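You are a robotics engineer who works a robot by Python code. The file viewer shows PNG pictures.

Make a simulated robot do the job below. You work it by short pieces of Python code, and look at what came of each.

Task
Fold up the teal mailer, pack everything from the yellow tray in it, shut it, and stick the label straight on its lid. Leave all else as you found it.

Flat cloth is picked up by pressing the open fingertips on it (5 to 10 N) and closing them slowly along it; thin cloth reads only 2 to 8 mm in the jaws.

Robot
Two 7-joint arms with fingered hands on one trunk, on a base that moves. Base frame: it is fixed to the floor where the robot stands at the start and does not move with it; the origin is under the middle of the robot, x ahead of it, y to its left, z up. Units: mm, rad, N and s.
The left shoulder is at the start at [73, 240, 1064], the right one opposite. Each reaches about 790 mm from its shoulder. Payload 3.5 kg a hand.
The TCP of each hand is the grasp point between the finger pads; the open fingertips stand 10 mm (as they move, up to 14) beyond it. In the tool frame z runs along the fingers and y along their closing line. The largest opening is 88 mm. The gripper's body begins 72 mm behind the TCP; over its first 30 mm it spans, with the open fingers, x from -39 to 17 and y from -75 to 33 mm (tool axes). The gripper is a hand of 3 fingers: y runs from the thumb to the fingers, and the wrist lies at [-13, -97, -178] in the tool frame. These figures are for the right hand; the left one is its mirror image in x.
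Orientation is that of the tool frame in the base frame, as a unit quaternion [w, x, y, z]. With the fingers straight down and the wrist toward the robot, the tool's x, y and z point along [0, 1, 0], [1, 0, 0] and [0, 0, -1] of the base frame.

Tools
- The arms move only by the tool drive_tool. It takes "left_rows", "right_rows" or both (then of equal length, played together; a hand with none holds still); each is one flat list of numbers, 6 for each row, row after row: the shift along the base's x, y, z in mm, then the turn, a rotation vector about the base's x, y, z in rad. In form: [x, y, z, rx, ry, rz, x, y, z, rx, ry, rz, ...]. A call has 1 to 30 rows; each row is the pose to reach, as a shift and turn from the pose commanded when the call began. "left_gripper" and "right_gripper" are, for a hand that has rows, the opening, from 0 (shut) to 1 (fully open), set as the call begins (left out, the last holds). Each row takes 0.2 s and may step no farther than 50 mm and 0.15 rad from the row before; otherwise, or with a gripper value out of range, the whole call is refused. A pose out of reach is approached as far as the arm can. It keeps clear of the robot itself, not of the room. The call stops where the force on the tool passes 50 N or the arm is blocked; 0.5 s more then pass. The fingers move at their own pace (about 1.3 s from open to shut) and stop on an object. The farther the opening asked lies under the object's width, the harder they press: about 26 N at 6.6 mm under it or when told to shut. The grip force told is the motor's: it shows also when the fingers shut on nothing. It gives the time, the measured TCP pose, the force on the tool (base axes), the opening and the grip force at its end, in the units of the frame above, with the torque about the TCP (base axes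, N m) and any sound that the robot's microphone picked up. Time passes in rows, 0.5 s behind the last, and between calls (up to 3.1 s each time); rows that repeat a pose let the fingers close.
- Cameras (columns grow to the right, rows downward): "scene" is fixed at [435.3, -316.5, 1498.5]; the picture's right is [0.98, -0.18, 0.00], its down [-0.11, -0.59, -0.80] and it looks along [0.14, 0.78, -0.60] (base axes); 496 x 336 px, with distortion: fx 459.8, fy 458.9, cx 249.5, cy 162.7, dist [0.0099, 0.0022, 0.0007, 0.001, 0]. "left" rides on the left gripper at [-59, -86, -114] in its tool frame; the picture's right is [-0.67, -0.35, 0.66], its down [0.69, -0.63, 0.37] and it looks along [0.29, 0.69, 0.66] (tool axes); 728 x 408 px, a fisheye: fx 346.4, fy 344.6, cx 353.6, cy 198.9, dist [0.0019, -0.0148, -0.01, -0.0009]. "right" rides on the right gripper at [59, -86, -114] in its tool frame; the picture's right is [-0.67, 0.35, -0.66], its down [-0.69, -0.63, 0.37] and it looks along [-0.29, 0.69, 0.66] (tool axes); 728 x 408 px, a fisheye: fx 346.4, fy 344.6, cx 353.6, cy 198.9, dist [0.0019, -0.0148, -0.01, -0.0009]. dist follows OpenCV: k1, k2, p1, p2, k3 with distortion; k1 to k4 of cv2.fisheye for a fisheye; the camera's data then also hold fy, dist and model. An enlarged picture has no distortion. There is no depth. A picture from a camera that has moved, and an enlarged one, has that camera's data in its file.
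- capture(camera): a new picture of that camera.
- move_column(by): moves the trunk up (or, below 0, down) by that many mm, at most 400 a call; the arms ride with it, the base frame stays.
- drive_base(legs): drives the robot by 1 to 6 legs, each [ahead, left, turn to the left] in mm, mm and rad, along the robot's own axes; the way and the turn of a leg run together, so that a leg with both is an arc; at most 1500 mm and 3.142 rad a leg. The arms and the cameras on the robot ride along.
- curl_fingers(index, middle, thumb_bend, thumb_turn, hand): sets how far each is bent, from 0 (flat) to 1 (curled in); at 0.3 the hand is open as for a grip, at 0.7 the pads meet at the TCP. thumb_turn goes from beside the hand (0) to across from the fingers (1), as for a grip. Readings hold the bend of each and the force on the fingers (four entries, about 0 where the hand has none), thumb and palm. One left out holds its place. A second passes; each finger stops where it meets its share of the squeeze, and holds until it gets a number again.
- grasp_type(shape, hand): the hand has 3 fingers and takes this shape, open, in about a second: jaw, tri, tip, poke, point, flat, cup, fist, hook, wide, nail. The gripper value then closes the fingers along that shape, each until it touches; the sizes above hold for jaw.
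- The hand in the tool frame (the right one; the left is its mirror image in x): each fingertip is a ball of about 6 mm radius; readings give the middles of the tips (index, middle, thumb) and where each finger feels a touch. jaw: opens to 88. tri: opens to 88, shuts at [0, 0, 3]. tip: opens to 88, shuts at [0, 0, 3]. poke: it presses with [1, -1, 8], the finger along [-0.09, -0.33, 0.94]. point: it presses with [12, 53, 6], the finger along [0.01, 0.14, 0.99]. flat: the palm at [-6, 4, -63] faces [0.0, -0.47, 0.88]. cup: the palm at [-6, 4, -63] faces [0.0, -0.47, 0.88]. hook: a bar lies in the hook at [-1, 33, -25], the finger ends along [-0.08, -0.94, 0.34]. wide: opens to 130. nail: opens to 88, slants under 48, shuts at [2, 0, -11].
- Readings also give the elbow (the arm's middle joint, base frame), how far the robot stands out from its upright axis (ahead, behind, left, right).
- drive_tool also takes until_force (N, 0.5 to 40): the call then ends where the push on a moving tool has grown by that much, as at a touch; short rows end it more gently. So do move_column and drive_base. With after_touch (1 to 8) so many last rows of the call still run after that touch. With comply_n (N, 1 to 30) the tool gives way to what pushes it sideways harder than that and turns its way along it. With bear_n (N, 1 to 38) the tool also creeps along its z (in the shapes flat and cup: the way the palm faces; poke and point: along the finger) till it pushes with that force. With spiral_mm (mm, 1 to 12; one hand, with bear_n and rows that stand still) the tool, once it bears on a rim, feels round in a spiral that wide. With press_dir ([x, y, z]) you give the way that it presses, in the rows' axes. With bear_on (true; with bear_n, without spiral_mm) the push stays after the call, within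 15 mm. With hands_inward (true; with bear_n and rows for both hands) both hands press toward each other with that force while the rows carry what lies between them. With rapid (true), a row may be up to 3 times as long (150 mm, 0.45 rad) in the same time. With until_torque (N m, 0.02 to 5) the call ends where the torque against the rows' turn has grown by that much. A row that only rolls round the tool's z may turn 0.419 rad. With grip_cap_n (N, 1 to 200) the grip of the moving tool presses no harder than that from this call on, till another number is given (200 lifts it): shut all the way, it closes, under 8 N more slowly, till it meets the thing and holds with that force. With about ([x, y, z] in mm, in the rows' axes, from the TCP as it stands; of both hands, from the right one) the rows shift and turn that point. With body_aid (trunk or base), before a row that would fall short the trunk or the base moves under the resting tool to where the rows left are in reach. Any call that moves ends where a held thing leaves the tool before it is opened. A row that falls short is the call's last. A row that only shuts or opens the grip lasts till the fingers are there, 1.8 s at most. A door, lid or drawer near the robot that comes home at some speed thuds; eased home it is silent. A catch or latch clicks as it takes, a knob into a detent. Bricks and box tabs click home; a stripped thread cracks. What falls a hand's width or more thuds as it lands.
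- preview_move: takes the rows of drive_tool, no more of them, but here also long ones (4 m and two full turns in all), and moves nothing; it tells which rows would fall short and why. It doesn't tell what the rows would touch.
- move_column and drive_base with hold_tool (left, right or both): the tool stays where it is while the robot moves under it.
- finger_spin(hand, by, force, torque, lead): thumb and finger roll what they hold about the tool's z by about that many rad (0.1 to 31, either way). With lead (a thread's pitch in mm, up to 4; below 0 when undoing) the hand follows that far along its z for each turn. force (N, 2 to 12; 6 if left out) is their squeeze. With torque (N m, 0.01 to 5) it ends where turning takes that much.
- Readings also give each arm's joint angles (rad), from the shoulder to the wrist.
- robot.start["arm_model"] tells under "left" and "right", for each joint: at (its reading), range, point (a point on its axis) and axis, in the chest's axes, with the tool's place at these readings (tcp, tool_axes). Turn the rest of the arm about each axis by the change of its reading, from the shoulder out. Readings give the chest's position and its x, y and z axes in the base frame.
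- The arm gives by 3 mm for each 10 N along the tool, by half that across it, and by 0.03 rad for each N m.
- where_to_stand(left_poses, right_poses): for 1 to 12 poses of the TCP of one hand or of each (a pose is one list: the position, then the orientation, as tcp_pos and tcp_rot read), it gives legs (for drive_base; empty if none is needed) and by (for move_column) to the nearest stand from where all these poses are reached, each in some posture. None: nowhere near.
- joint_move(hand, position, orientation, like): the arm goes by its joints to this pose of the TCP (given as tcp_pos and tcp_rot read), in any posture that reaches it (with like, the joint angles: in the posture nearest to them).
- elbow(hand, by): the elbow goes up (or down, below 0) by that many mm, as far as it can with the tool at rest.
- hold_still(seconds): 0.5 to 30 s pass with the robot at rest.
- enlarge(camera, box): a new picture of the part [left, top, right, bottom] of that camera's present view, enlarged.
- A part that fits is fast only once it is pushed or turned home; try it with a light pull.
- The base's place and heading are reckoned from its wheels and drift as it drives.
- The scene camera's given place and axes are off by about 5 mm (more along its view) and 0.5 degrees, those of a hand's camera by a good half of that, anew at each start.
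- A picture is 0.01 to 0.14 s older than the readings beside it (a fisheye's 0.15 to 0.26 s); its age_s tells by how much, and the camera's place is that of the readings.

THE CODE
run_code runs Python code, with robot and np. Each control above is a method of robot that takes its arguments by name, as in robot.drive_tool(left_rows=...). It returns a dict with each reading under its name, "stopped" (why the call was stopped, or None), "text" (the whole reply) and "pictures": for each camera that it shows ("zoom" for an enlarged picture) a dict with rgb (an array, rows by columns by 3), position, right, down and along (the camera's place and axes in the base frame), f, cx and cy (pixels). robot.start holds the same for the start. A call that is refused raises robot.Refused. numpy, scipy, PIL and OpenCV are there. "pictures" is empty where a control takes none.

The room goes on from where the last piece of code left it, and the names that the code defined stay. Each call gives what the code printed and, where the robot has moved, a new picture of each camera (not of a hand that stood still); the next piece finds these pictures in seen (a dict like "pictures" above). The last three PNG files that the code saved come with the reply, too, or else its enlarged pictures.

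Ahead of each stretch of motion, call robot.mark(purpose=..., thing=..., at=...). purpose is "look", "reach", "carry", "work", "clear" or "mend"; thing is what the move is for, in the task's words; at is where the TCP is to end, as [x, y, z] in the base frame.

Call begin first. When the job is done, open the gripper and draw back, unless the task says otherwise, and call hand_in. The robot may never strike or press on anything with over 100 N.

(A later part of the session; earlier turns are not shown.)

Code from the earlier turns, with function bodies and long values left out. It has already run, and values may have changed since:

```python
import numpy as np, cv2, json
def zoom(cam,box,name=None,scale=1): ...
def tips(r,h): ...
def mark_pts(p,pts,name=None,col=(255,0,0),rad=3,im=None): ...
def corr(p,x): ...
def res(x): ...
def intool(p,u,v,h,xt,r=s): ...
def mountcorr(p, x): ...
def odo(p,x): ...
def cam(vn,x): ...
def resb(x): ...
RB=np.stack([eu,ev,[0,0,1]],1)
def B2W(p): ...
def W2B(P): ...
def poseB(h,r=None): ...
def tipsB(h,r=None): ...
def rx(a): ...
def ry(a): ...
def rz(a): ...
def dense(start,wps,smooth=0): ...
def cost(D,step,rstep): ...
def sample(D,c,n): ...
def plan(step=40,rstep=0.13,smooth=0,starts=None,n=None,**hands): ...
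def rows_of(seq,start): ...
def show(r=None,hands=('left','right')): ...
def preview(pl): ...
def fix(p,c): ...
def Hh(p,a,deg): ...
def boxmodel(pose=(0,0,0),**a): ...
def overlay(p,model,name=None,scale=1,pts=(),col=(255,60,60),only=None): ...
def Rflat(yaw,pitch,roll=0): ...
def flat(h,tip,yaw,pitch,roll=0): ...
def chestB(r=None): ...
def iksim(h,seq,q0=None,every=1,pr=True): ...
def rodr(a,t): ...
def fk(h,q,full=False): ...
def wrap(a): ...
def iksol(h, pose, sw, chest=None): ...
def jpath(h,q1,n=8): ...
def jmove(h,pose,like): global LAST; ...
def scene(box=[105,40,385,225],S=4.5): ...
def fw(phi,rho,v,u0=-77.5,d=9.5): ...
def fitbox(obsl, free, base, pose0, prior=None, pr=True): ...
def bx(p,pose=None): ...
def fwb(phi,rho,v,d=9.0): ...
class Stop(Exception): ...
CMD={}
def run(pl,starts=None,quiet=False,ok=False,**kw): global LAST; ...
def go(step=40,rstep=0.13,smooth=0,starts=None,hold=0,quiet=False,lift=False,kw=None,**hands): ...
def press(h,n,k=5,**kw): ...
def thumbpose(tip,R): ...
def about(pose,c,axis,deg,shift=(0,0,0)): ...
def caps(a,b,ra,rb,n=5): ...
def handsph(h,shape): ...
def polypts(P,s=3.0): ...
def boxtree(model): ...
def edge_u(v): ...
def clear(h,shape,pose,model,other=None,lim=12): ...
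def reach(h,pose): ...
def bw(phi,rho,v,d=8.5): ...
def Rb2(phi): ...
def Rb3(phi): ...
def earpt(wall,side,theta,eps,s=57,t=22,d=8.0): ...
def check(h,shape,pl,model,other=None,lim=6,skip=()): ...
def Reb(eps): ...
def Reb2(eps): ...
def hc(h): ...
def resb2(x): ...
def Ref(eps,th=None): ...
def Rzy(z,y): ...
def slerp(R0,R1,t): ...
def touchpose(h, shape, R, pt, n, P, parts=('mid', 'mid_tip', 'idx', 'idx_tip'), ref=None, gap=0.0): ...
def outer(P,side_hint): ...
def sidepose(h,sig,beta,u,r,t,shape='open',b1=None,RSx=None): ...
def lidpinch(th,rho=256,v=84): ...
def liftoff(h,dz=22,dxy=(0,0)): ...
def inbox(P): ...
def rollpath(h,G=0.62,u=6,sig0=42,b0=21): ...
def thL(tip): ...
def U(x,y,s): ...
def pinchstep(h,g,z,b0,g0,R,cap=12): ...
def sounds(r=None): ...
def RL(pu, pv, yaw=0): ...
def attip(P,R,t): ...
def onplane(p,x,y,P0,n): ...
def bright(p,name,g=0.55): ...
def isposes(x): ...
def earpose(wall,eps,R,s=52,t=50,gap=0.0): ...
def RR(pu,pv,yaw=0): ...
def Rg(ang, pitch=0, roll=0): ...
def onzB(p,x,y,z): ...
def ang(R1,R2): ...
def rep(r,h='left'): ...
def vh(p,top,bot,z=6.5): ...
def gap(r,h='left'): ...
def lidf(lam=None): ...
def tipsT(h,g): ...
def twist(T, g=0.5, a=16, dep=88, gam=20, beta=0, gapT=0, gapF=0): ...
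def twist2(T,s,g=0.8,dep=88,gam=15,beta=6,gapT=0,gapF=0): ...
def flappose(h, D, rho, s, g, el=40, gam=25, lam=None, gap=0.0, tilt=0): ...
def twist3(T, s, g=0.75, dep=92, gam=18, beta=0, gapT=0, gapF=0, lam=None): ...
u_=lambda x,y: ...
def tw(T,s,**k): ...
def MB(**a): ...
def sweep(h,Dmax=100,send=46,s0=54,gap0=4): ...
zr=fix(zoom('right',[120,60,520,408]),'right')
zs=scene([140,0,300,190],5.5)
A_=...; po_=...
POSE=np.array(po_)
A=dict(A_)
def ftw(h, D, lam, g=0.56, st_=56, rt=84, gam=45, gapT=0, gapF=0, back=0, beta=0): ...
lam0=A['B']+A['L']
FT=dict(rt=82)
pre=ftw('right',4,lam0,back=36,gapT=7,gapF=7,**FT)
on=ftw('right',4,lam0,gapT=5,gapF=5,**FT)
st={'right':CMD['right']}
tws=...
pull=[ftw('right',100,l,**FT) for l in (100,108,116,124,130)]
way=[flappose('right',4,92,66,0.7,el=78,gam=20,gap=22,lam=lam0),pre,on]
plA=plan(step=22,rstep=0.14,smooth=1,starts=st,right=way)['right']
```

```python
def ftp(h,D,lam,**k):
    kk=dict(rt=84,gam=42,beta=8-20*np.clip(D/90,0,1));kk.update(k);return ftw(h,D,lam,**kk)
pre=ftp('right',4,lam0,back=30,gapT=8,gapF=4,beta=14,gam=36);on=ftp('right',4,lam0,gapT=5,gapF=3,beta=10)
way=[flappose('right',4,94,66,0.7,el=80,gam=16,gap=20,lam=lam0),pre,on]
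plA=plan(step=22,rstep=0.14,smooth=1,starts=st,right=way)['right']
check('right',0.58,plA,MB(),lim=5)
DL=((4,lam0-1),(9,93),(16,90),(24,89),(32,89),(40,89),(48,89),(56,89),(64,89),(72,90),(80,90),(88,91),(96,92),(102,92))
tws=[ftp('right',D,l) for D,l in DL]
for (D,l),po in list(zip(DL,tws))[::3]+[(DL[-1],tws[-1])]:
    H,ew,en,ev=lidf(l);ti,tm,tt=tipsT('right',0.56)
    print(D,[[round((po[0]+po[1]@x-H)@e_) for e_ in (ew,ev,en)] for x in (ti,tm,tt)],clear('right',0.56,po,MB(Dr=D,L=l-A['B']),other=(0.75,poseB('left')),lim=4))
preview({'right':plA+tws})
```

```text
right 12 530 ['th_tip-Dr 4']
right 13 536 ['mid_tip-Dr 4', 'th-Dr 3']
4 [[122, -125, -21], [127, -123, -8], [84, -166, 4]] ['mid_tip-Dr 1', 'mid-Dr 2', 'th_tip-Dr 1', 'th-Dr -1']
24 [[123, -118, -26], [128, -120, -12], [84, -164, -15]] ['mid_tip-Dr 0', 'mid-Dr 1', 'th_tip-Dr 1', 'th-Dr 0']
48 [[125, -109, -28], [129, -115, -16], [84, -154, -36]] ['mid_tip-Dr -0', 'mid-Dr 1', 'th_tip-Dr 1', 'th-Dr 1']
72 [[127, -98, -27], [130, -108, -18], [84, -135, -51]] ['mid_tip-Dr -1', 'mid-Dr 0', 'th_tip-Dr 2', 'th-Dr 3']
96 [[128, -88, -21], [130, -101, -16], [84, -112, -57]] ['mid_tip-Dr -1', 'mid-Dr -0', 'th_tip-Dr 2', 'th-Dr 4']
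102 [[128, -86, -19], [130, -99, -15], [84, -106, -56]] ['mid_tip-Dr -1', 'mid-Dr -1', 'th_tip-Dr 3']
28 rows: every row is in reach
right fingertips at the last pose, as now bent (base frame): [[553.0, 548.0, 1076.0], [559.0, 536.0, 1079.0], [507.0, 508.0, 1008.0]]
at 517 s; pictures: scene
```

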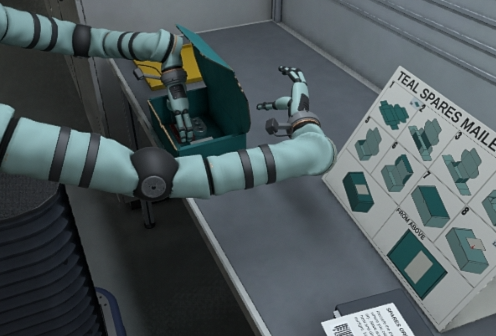

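```python
def ftp(h,D,lam,**k):
    kk=dict(rt=81,gam=42,beta=8-20*np.clip(D/90,0,1));kk.update(k);return ftw(h,D,lam,**kk)
pre=ftp('right',4,lam0,back=32,gapT=8,gapF=4,beta=14,gam=36);on=ftp('right',4,lam0,gapT=5,gapF=3,beta=10)
way=[flappose('right',4,94,66,0.7,el=80,gam=16,gap=20,lam=lam0),pre,on]
plA=plan(step=22,rstep=0.14,smooth=1,starts=st,right=way)['right']
robot.mark(purpose='reach',thing='right dust flap of the teal mailer',at=B2W(on[0]).tolist())
r=run({'right':plA},starts=st,quiet=True,right_gripper=0.55);rep(r,'right')
zr=fix(zoom('right',[200,100,500,400]),'right');overlay({**zr,'rgb':255*(zr['rgb']/255.)**0.55},boxmodel(POSE,**A),'r1.png',1.5,pts=list(tipsB('right')))
```

```text
t 520.1 stop None tcp [  -5.8 -156.5  174.8] w 48.6 gf 0.2 ff [0.1, 0.1, 0.1, 0.0, 0.0, 0.1] F [0.1 0.3 0.3]
    tips [[4.8, 30.4, 3.5], [-9.3, 30.1, 3.2], [0.3, -31.5, 3.4]] B z [185.6 193.8 156.1] []
at 520 s; pictures: scene, right, r1.png
```

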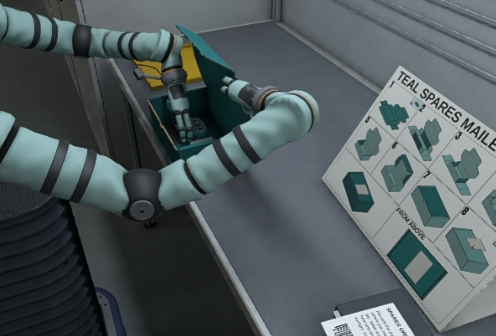

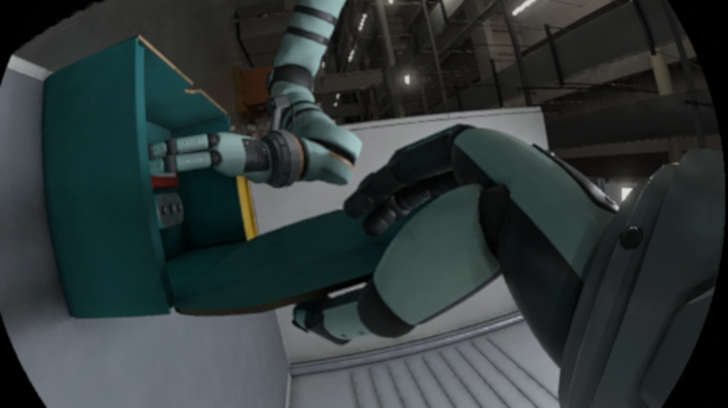

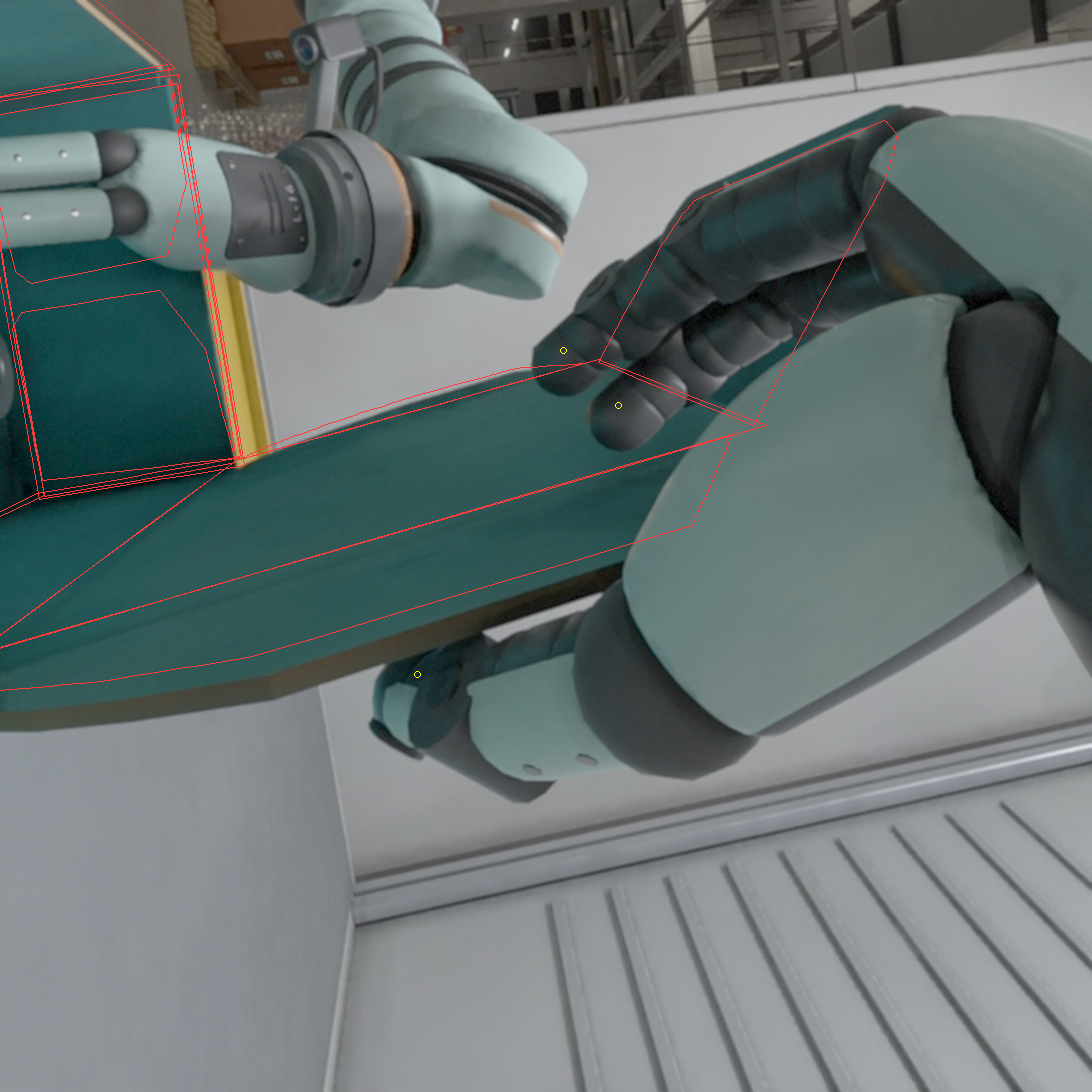

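```python
def ftp(h,D,lam,**k):
    kk=dict(rt=81,gam=41,st_=54,beta=8-20*np.clip(D/90,0,1));kk.update(k);return ftw(h,D,lam,**kk)
DL=((2,95),(8,92),(16,90),(24,89),(32,89),(40,89),(48,89),(56,89),(64,89),(72,90),(80,90),(88,91),(96,92),(102,92))
tws=[ftp('right',D,l) for D,l in DL]
robot.mark(purpose='work',thing='right dust flap of the teal mailer',at=B2W(tws[-1][0]).tolist())
r=run({'right':tws[:7]},starts={'right':CMD['right']},quiet=True);rep(r,'right');print(np.array(r['right_ft_torque'])@RB)
zr=fix(zoom('right',[40,60,480,408]),'right');overlay({**zr,'rgb':255*(zr['rgb']/255.)**0.55},MB(Dr=42,L=89-A['B']),'r1.png',1.5,pts=list(tipsB('right')))
```

```text
Traceback (most recent call last):
  File "code218", line 6, in <module>
    r=run({'right':tws[:7]},starts={'right':CMD['right']},quiet=True);rep(r,'right');print(np.array(r['right_ft_torque'])@RB)
  File "code32", line 11, in run
    LAST=robot.drive_tool(**args,**kw)
Refused: row 1 steps farther than a row can; nothing moved
at 520 s; pictures: scene
```

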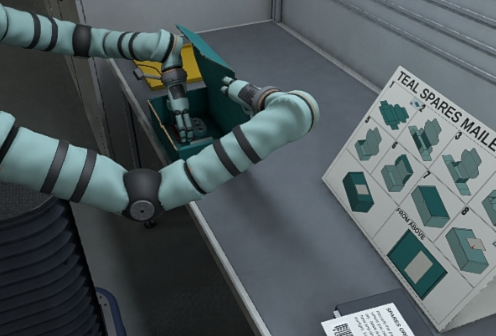

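```python
st={'right':CMD['right']}
pl=plan(step=15,rstep=0.13,starts=st,right=tws[:7])['right'];print(len(pl))
r=run({'right':pl},starts=st,quiet=True);rep(r,'right');print(np.array(r['right_ft_torque'])@RB)
zr=fix(zoom('right',[40,60,480,408]),'right');overlay({**zr,'rgb':255*(zr['rgb']/255.)**0.55},MB(Dr=42,L=89-A['B']),'r1.png',1.5,pts=list(tipsB('right')))
```

```text
7
t 522.0 stop None tcp [ -16.8 -143.1  181.4] w 48.4 gf 0.1 ff [0.0, 1.9, 0.0, 0.0, 2.7, 0.0] F [ 0.2 -1.  -1.8]
    tips [[4.8, 30.4, 3.5], [-9.3, 30.1, 3.2], [-0.4, -31.8, 2.2]] B z [199.5 203.  157.5] ['right_touch: [-, [-13.5, 27.8, 3.3], [3.8, -29.5, 2.5]]']
[-0.0458 -0.0201  0.06  ]
at 522 s; pictures: scene, right, r1.png
```

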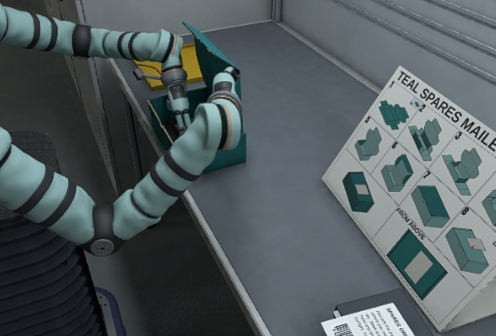

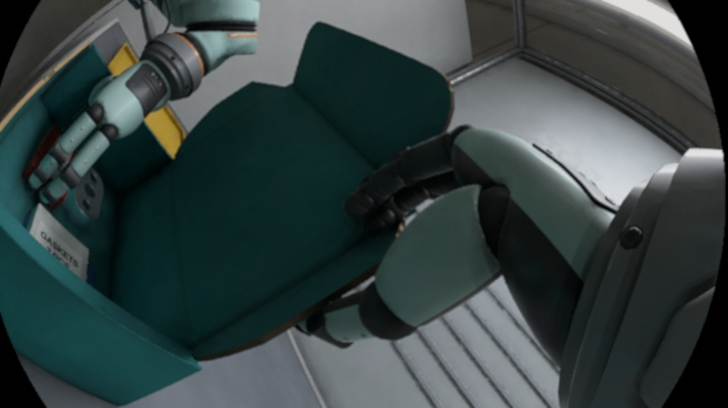

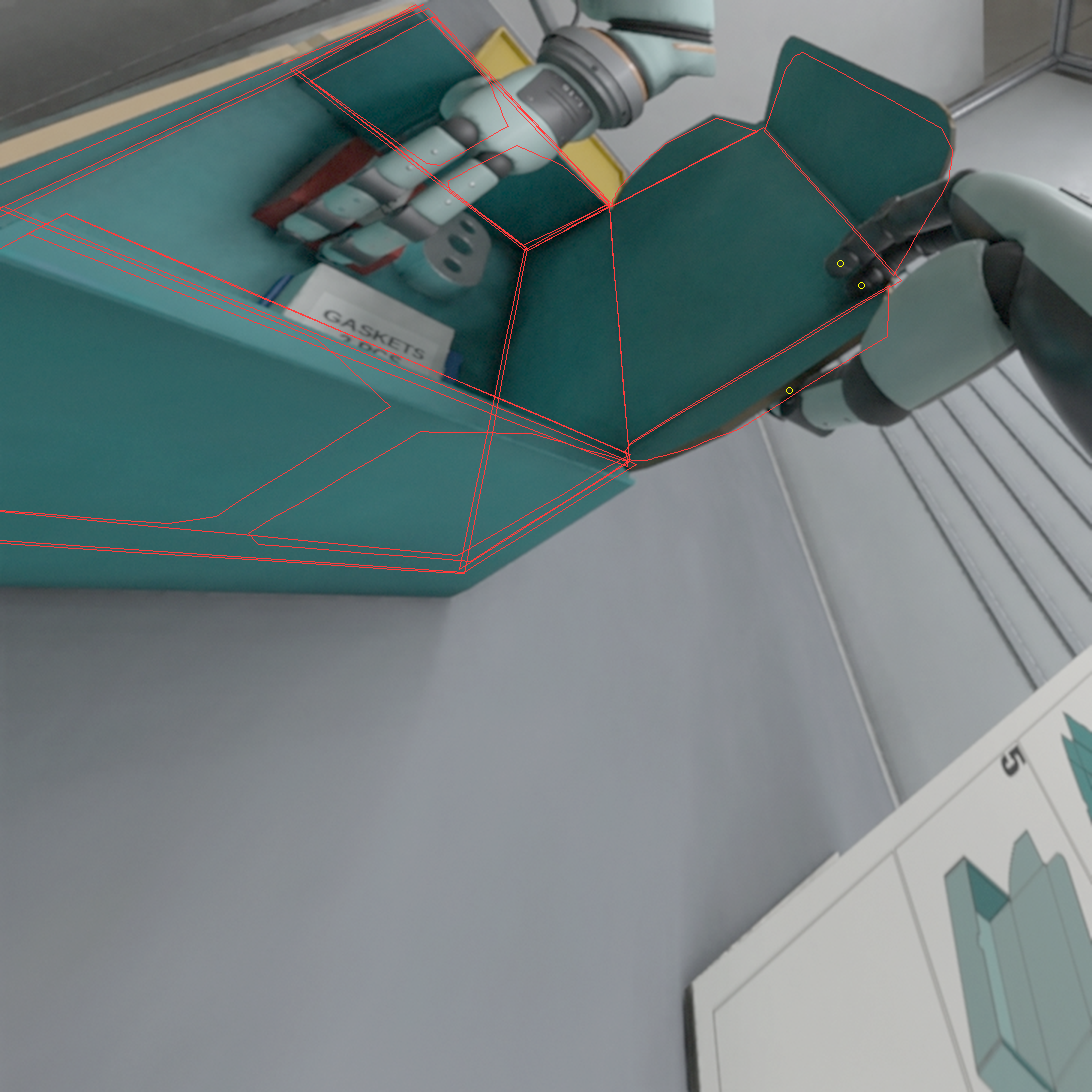

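```python
st={'right':CMD['right']}
pl=plan(step=15,rstep=0.13,starts=st,right=tws[7:-1]+[ftp('right',99,92)])['right'];print(len(pl))
r=run({'right':pl},starts=st,quiet=True);rep(r,'right');print(np.array(r['right_ft_torque'])@RB,r['right_joint angles'],W2B(r['right_elbow']).round(0));rep(r)
zr=fix(zoom('right',[40,60,480,408]),'right');overlay({**zr,'rgb':255*(zr['rgb']/255.)**0.55},MB(Dr=95,L=92-A['B']),'r1.png',1.5,pts=list(tipsB('right')))
zs=scene([140,0,300,190],5.5);overlay({**zs,'rgb':255*(zs['rgb']/255.)**0.55},MB(Dr=95,L=92-A['B']),'s1.png',1,only=['L','T','Dr','Dl','F','B','Sr'])
```

```text
6
t 523.7 stop None tcp [ -29.8 -111.6  180. ] w 49.0 gf 0.0 ff [0.1, 0.0, 0.1, 0.0, 1.8, 0.0] F [ 0.3 -2.5 -0.4]
    tips [[4.8, 30.4, 3.5], [-9.3, 30.1, 3.2], [-0.2, -30.3, 2.6]] B z [200.6 202.9 155. ] ['right_touch: [-, -, [4.5, -26.4, 4.8]]']
[-0.0292  0.0068 -0.02  ] [0.398, -0.106, -0.068, 2.267, 0.374, -1.143, 0.024] [-410. -196.    1.]
t 523.7 stop None tcp [-90.3  29.8  13.1] w 60.3 gf 19.9 ff [11.2, 7.7, 0.0, 0.0, 20.1, 0.1] F [-0.3  1.4 14.7]
    tips [[-4.9, 40.0, 3.2], [9.3, 40.3, 3.1], [-0.1, -36.6, 2.2]] B z [10.1 10.1 10.8] ['left_touch: [[-4.8, 37.6, 2.5], [8.9, 36.8, 2.8], [-0.3, -33.5, 2.2]]']
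at 524 s; pictures: scene, right, r1.png, s1.png
```

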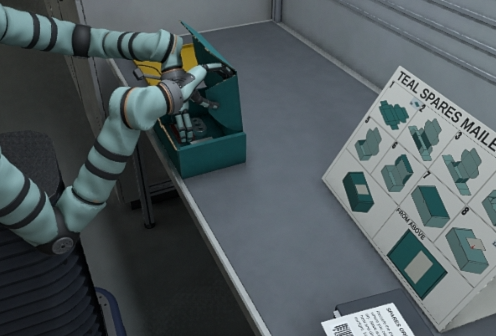

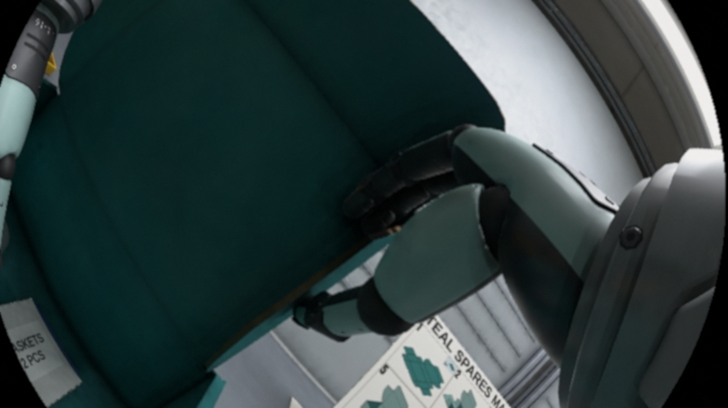

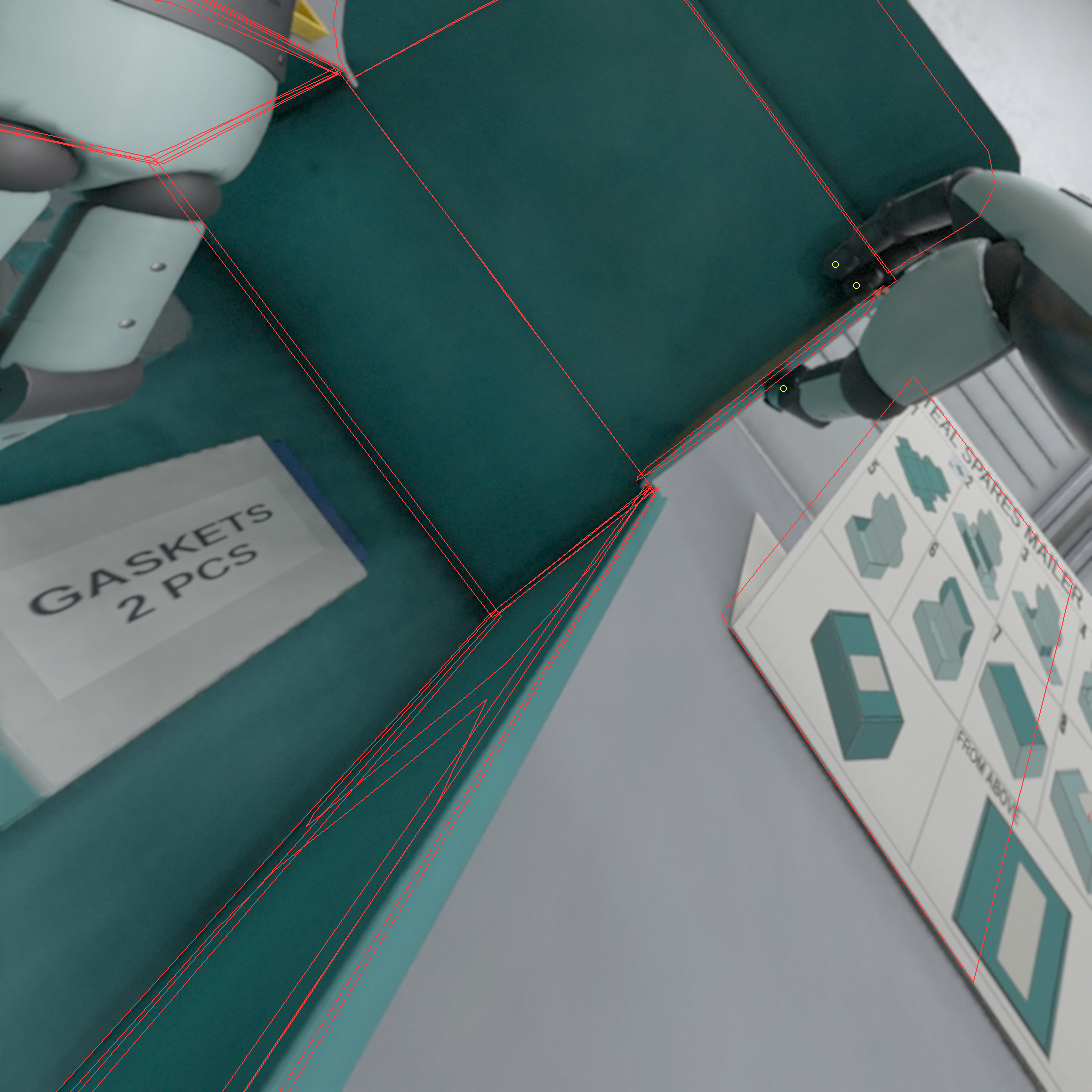

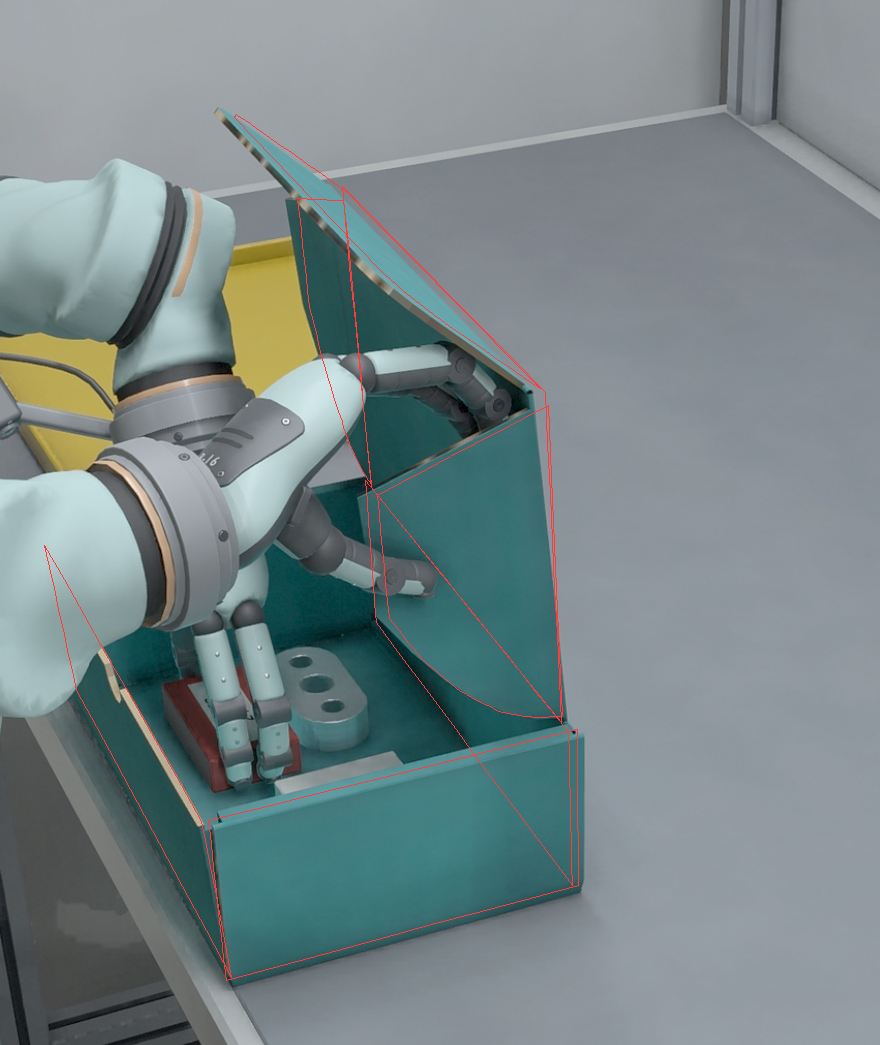

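```python
po_,A_=fitbox([(zs,'L',2,323,180),(zs,'L',3,531,393),(zs,'L',1,372,483),(zs,'L',0,566,722),(zs,'Dr',6,358,493),(zs,'Dl',6,288,199),(zs,'T',4,217,110),(zr,'L',1,*u_(355,83)),(zr,'L',0,*u_(648,482))],['L','Dr','Dl','B','T'],{**A,'Dr':95},POSE,prior=3)
A=dict(A_);POSE=np.array(po_);lam0=A['B']+A['L']
p,R=poseB('left')
preL=ftp('left',0,lam0,back=34,gapT=8,gapF=4,beta=14,gam=36);onL=ftp('left',0,lam0,gapT=5,gapF=3,beta=10)
up=[(p+[0,0,dz],R) for dz in (2,5,14,34)]
way=[(p+[-8,8,70],R),(p+[-14,45,105],R@rx(-8)),(np.array([-70,165,165.]),slerp(R,preL[1],0.55)),preL,onL]
plL=plan(step=30,rstep=0.14,smooth=1,starts={'left':up[-1]},left=way)['left']
oth=(0.56,poseB('right'))
check('left',0.93,up,MB(),other=oth,lim=5);check('left',0.7,plL[:5],MB(),other=oth,lim=8);print('--');check('left',0.56,plL[5:],MB(),other=oth,lim=6)
DLl=((0,lam0-1),(8,93),(16,92),(24,92),(32,92),(40,92),(48,92),(56,92),(64,92),(72,93),(80,93),(88,94),(98,95))
twl=plan(step=15,rstep=0.13,starts={'left':onL},left=[ftp('left',D,l) for D,l in DLl])['left']
for po in twl[::4]+[twl[-1]]: print([c for c in clear('left',0.56,po,MB(),other=oth,lim=10) if 'other' in c])
print(len(plL),len(twl));preview({'left':up+plL+twl[:30-len(up)-len(plL)]});iksim('left',up+plL+twl,every=3)
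```

```text
pose [-63.1 -12.3   0.9] {'F': 86.4, 'B': 89.5, 'L': 6.0, 'EFr': 90.0, 'Dr': 105.4, 'Dl': -1.4, 'EBr': 90.0, 'EBl': 90.0, 'Sr': 90.0, 'Ir': 180.0, 'I1r': 90.0, 'Sl': 90.0, 'EFl': 90.0, 'Il': 180.0, 'I1l': 90.0, 'T': 39.6} res [ 2. 10. -3.  4.  1.  3. -1. -1.  2. -0.  0.  1.  5.  3. -5. -1. -3. -6.]
left 0 447 ['wrist-T 5']
--
left 5 535 ['th_tip-Dl 3']
left 6 544 ['mid_tip-Dl 4', 'th_tip-Dl 4', 'th-Dl 0']
[]
[]
[]
[]
[]
12 13
29 rows: every row is in reach
left fingertips at the last pose, as now bent (base frame): [[504.0, 709.0, 1063.0], [505.0, 723.0, 1065.0], [459.0, 727.0, 1004.0]]
0 q [ 1.03  0.63 -0.83  1.63  1.83 -1.42 -0.18] err 0.0 0.0 elbow [-255.  352.  154.] wrist [-80. 128. 192.]
3 q [ 1.09  0.66 -0.82  1.66  1.89 -1.46 -0.11] err 0.0 0.0 elbow [-247.  355.  172.] wrist [-80. 128. 224.]
6 q [ 1.05  0.84 -0.66  1.81  2.09 -1.46 -0.14] err 0.0 0.0 elbow [-267.  406.  194.] wrist [-94. 193. 279.]
9 q [ 0.86  0.91 -0.36  1.74  2.36 -1.53 -0.67] err 0.0 0.0 elbow [-305.  438.  174.] wrist [-81. 295. 285.]
12 q [ 0.86  0.77 -0.18  1.46  2.61 -1.75 -1.07] err 0.0 0.0 elbow [-293.  411.  153.] wrist [-37. 347. 267.]
15 q [ 1.01  0.6  -0.16  1.13  2.69 -1.95 -1.17] err 0.0 0.0 elbow [-255.  357.  159.] wrist [ 18. 325. 242.]
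18 q [ 0.85  0.57 -0.06  1.39  2.43 -1.61 -0.95] err 0.0 0.0 elbow [-286.  367.  121.] wrist [-25. 327. 233.]
21 q [ 0.63  0.54 -0.02  1.8   1.91 -1.18 -0.69] err 0.0 0.0 elbow [-336.  374.   75.] wrist [-104.  302.  229.]
24 q [ 0.5   0.42 -0.07  2.1   1.17 -1.   -0.18] err 0.0 0.0 elbow [-370.  347.   39.] wrist [-171.  249.  223.]
27 q [ 0.4   0.04 -0.14  2.24  0.45 -1.05  0.06] err 0.0 0.0 elbow [-408.  239.    2.] wrist [-219.  174.  209.]
28 q [ 0.37 -0.09 -0.2   2.24  0.19 -1.02  0.1 ] err 0.0 0.0 elbow [-422.  202.   -0.] wrist [-229.  146.  205.]
at 524 s; pictures: scene
```

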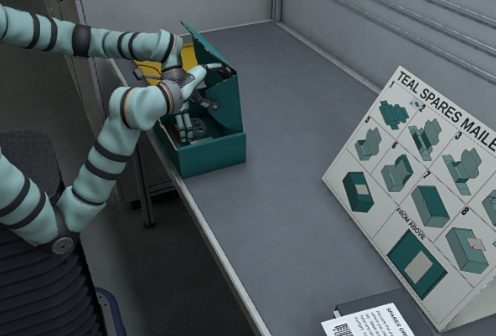

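```python
preL=ftp('left',0,lam0,back=48,gapT=10,gapF=4,beta=14,gam=34);onL=ftp('left',0,lam0,gapT=6,gapF=3,beta=9)
up=[(p+[dx,0,dz],R) for dx,dz in ((0,2),(0,5),(-1,14),(-5,36))]
way=[(p+[-12,8,70],R),(p+[-20,48,105],R@rx(-8)),(np.array([-68,178,168.]),slerp(R,preL[1],0.55)),preL,onL]
plL=plan(step=30,rstep=0.14,smooth=1,starts={'left':up[-1]},left=way)['left']
check('left',0.7,plL[:5],MB(),other=oth,lim=6);print('--');check('left',0.56,plL[5:],MB(),other=oth,lim=6)
robot.mark(purpose='clear',thing='bolts box',at=B2W(up[-1][0]).tolist())
r=run({'left':up},quiet=True,ok=True,left_gripper=0.9);rep(r);rep(r,'right')
robot.mark(purpose='reach',thing='left dust flap of the teal mailer',at=B2W(onL[0]).tolist())
r=run({'left':plL},starts={'left':CMD['left']},quiet=True,left_gripper=0.55);rep(r);rep(r,'right')
zl=fix(zoom('left',[230,60,700,408]),'left');overlay({**zl,'rgb':255*(zl['rgb']/255.)**0.55},MB(),'l1.png',1.5,pts=list(tipsB('left')))
zs=scene([120,0,280,190],5.5);overlay({**zs,'rgb':255*(zs['rgb']/255.)**0.55},MB(),'s1.png',1,only=['L','T','Dr','Dl','F','B','Sr'])
```

```text
--
left 6 541 ['th_tip-Dl 4']
left 7 548 ['mid_tip-Dl 4', 'th_tip-Dl 5', 'th-Dl 2']
t 525.1 stop None tcp [-92.8  31.6  43.4] w 79.5 gf 0.0 ff [0.0, 0.0, 0.0, 0.0, 0.0, 0.1] F [ 0.5 -0.1 -0.3]
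    tips [[-4.7, 41.6, 3.1], [9.0, 46.2, 2.1], [-0.1, -45.9, 1.8]] B z [40.3 41.2 41.6] []
t 525.1 stop None tcp [ -29.2 -110.9  179.9] w 48.0 gf 0.0 ff [0.1, 0.3, 0.0, 0.0, 1.4, 0.0] F [ 0.  -1.1  0.6]
    tips [[4.8, 30.4, 3.5], [-9.3, 30.1, 3.2], [-0.3, -30.6, 2.5]] B z [200.4 202.8 154.8] ['right_touch: [-, -, [4.8, -29.0, 3.5]]']
t 528.2 stop None tcp [ -0.3 134.4 168.9] w 47.0 gf 0.0 ff [0.0, 0.0, 0.0, 0.0, 0.1, 0.1] F [-0.2 -0.8  0. ]
    tips [[-5.2, 29.8, 2.7], [8.4, 29.1, 2.2], [0.1, -31.0, 1.8]] B z [180.2 187.8 151.3] []
t 528.2 stop None tcp [ -29.4 -110.6  179.8] w 50.2 gf 0.0 ff [0.0, 0.0, 0.0, 0.0, 1.1, 0.1] F [ 0.5 -0.4  0.2]
    tips [[4.8, 30.4, 3.5], [-9.3, 30.1, 3.2], [-0.8, -33.7, 1.6]] B z [200.3 202.7 152.9] ['right_touch: [-, -, [3.1, -32.1, 3.0]]']
at 528 s; pictures: scene, left, l1.png, s1.png
```

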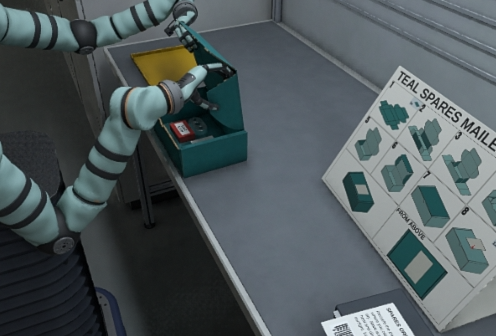

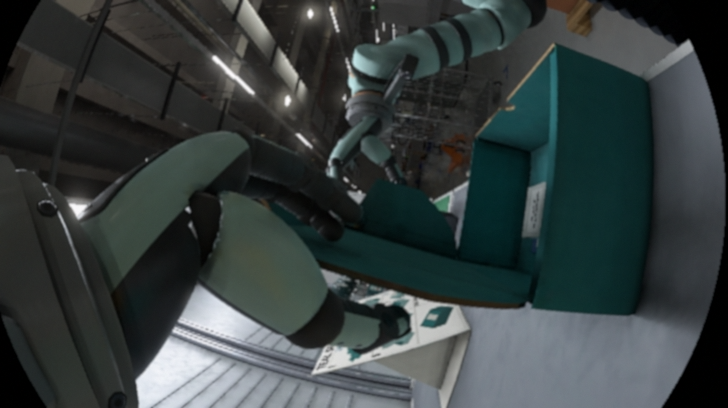

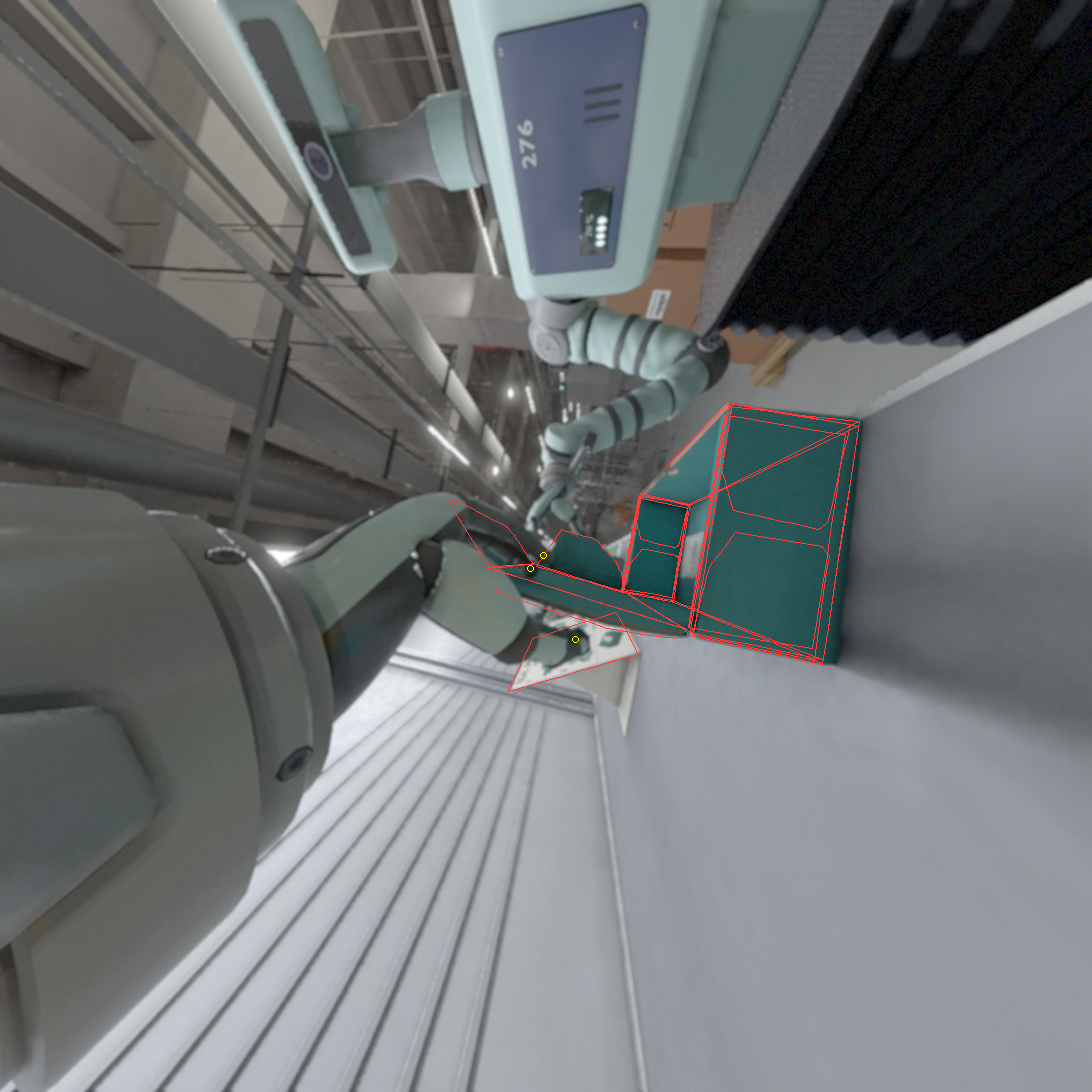

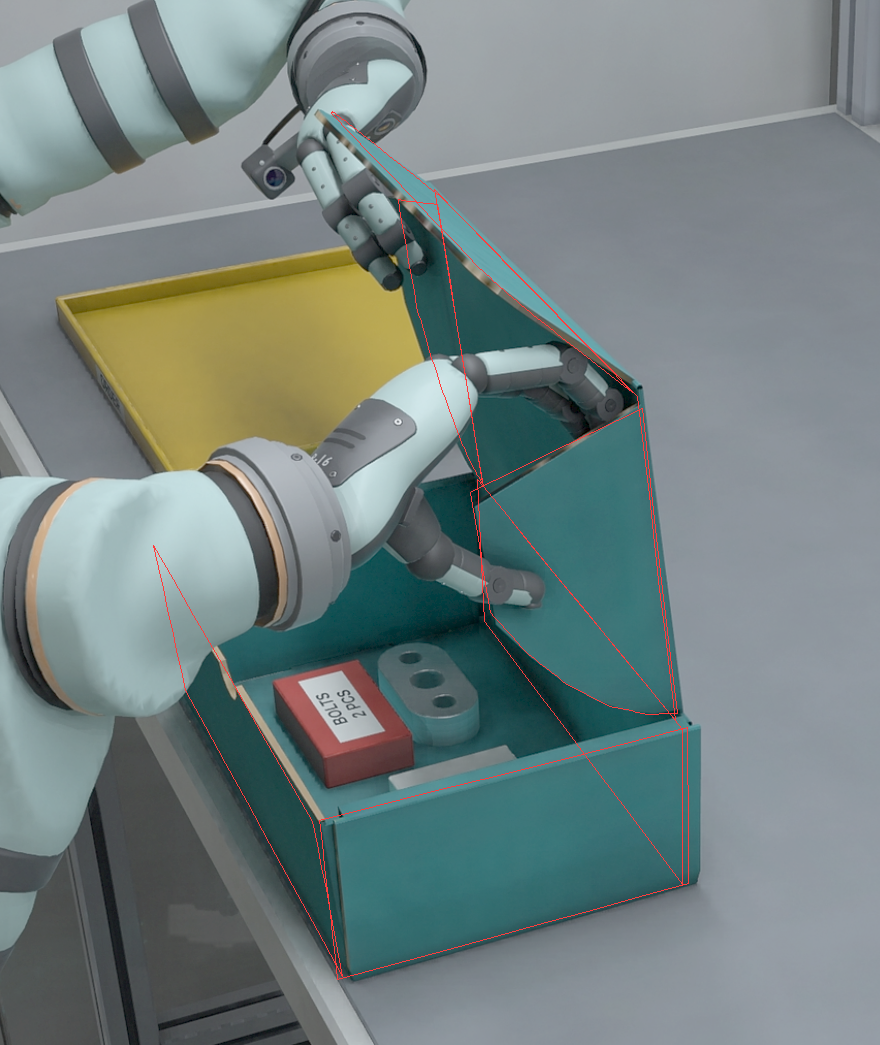

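```python
po_,A_=fitbox([(zs,'L',3,641,388),(zs,'L',0,683,717),(zs,'Dr',6,475,507),(zs,'Dl',6,397,199),(zs,'T',4,320,112),(zs,'F',2,152,549),(zs,'F',3,322,820),(zl,'L',1,*u_(692,632)),(zl,'L',0,*u_(622,590)),(zl,'F',2,*u_(728,405))],['L','Dr','Dl','B','T'],A,POSE,prior=1.5)
A=dict(A_);POSE=np.array(po_);lam0=A['B']+A['L']
DLl=((0,lam0-1),(8,lam0-2),(16,93),(24,93),(32,93),(40,93),(48,93),(56,93),(64,93),(72,94),(80,94),(88,95),(96,95))
st={'left':CMD['left']}
twl=plan(step=15,rstep=0.13,starts=st,left=[ftp('left',D,l,st_=55,rt=82) for D,l in DLl])['left']
robot.mark(purpose='work',thing='left dust flap of the teal mailer',at=B2W(twl[-1][0]).tolist())
r=run({'left':twl[:7]},starts=st,quiet=True);rep(r);rep(r,'right')
zs=scene([120,0,280,190],5.5);overlay({**zs,'rgb':255*(zs['rgb']/255.)**0.55},MB(Dl=45,L=93-A['B']),'s1.png',1,only=['L','T','Dr','Dl','F','B','Sr'])
```

```text
pose [-62.1 -11.3   2.2] {'F': 86.4, 'B': 89.2, 'L': 7.4, 'EFr': 90.0, 'Dr': 97.8, 'Dl': -5.6, 'EBr': 90.0, 'EBl': 90.0, 'Sr': 90.0, 'Ir': 180.0, 'I1r': 90.0, 'Sl': 90.0, 'EFl': 90.0, 'Il': 180.0, 'I1l': 90.0, 'T': 38.5} res [-3.  6. -2. -2.  2. -1. -0. -2.  3.  2. -2. -2.  1.  0. -2. -2.  1.  3.  0. -2.]
t 531.1 stop None tcp [-26.3 124.  172.9] w 45.0 gf 0.7 ff [0.1, 1.9, 0.0, 0.0, 2.0, 0.1] F [-0.3  0.6  0.7]
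    tips [[-4.9, 28.9, 2.8], [8.4, 29.1, 2.2], [2.1, -27.5, 1.1]] B z [190.1 194.8 153.3] ['left_touch: [-, [12.8, 28.2, 3.6], [-2.6, -27.9, 0.8]]']
t 531.1 stop None tcp [ -29.3 -109.9  179.2] w 47.6 gf 0.0 ff [0.1, 0.9, 0.0, 0.0, 1.3, 0.0] F [ 0.6 -0.6  0.6]
    tips [[4.8, 30.4, 3.5], [-9.6, 29.9, 3.1], [0.1, -30.5, 2.4]] B z [199.7 202.  154.2] ['right_touch: [-, [-14.2, 27.8, 2.1], [4.3, -29.1, 3.1]]']
at 531 s; pictures: scene, left, s1.png
```

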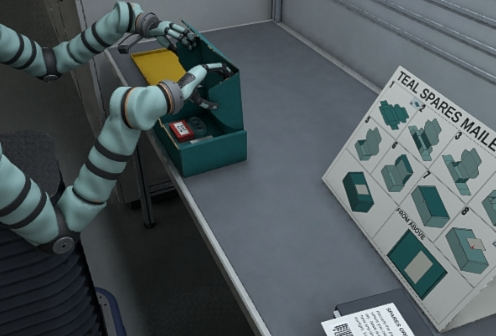

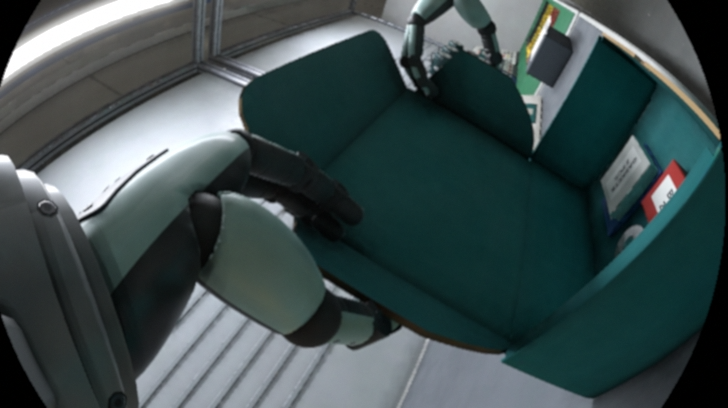

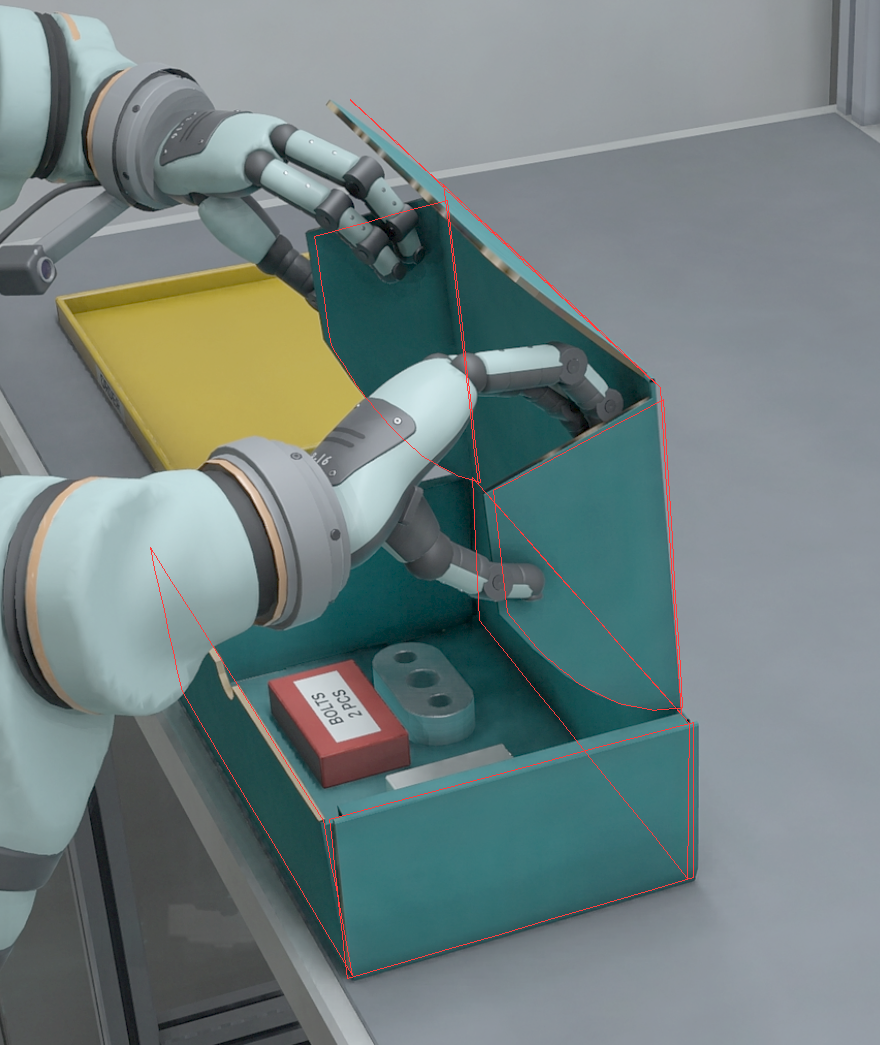

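```python
r=run({'left':twl[7:]},starts={'left':CMD['left']},quiet=True);rep(r);rep(r,'right')
m=MB(Dl=95,L=95-A['B'])
zs=scene([120,0,280,190],5.5);overlay({**zs,'rgb':255*(zs['rgb']/255.)**0.55},m,'s1.png',1,only=['L','T','Dr','Dl','F','B','Sr'])
zl=fix(zoom('left',[380,150,680,408]),'left');overlay({**zl,'rgb':255*(zl['rgb']/255.)**0.5},m,'l1.png',1.5,only=['L','Dl','Rl','B'],pts=list(tipsB('left')))
zr=fix(zoom('right',[60,150,360,408]),'right');overlay({**zr,'rgb':255*(zr['rgb']/255.)**0.5},m,'r1.png',1.5,only=['L','Dr','Rr','B'],pts=list(tipsB('right')))
```

```text
t 532.8 stop None tcp [-36.8  92.8 172.1] w 45.9 gf 0.7 ff [0.1, 0.6, 0.0, 0.0, 1.7, 0.0] F [ 0.3  1.9 -0.1]
    tips [[-4.9, 28.9, 2.8], [9.8, 30.1, 3.2], [2.7, -30.2, 2.0]] B z [192.6 196.1 147.4] ['left_touch: [-, [14.5, 29.1, 1.8], [-2.7, -27.9, 3.6]]']
t 532.8 stop None tcp [ -28.4 -110.5  178.7] w 48.5 gf 0.1 ff [0.0, 0.7, 0.0, 0.1, 1.6, 0.0] F [-0.7 -1.  -0.3]
    tips [[4.8, 30.4, 3.5], [-9.2, 30.2, 3.3], [0.1, -30.5, 2.4]] B z [199.2 201.5 153.7] ['right_touch: [-, [-13.5, 27.9, 1.6], [5.1, -28.7, 3.2]]']
at 533 s; pictures: scene, left, s1.png, l1.png, r1.png
```

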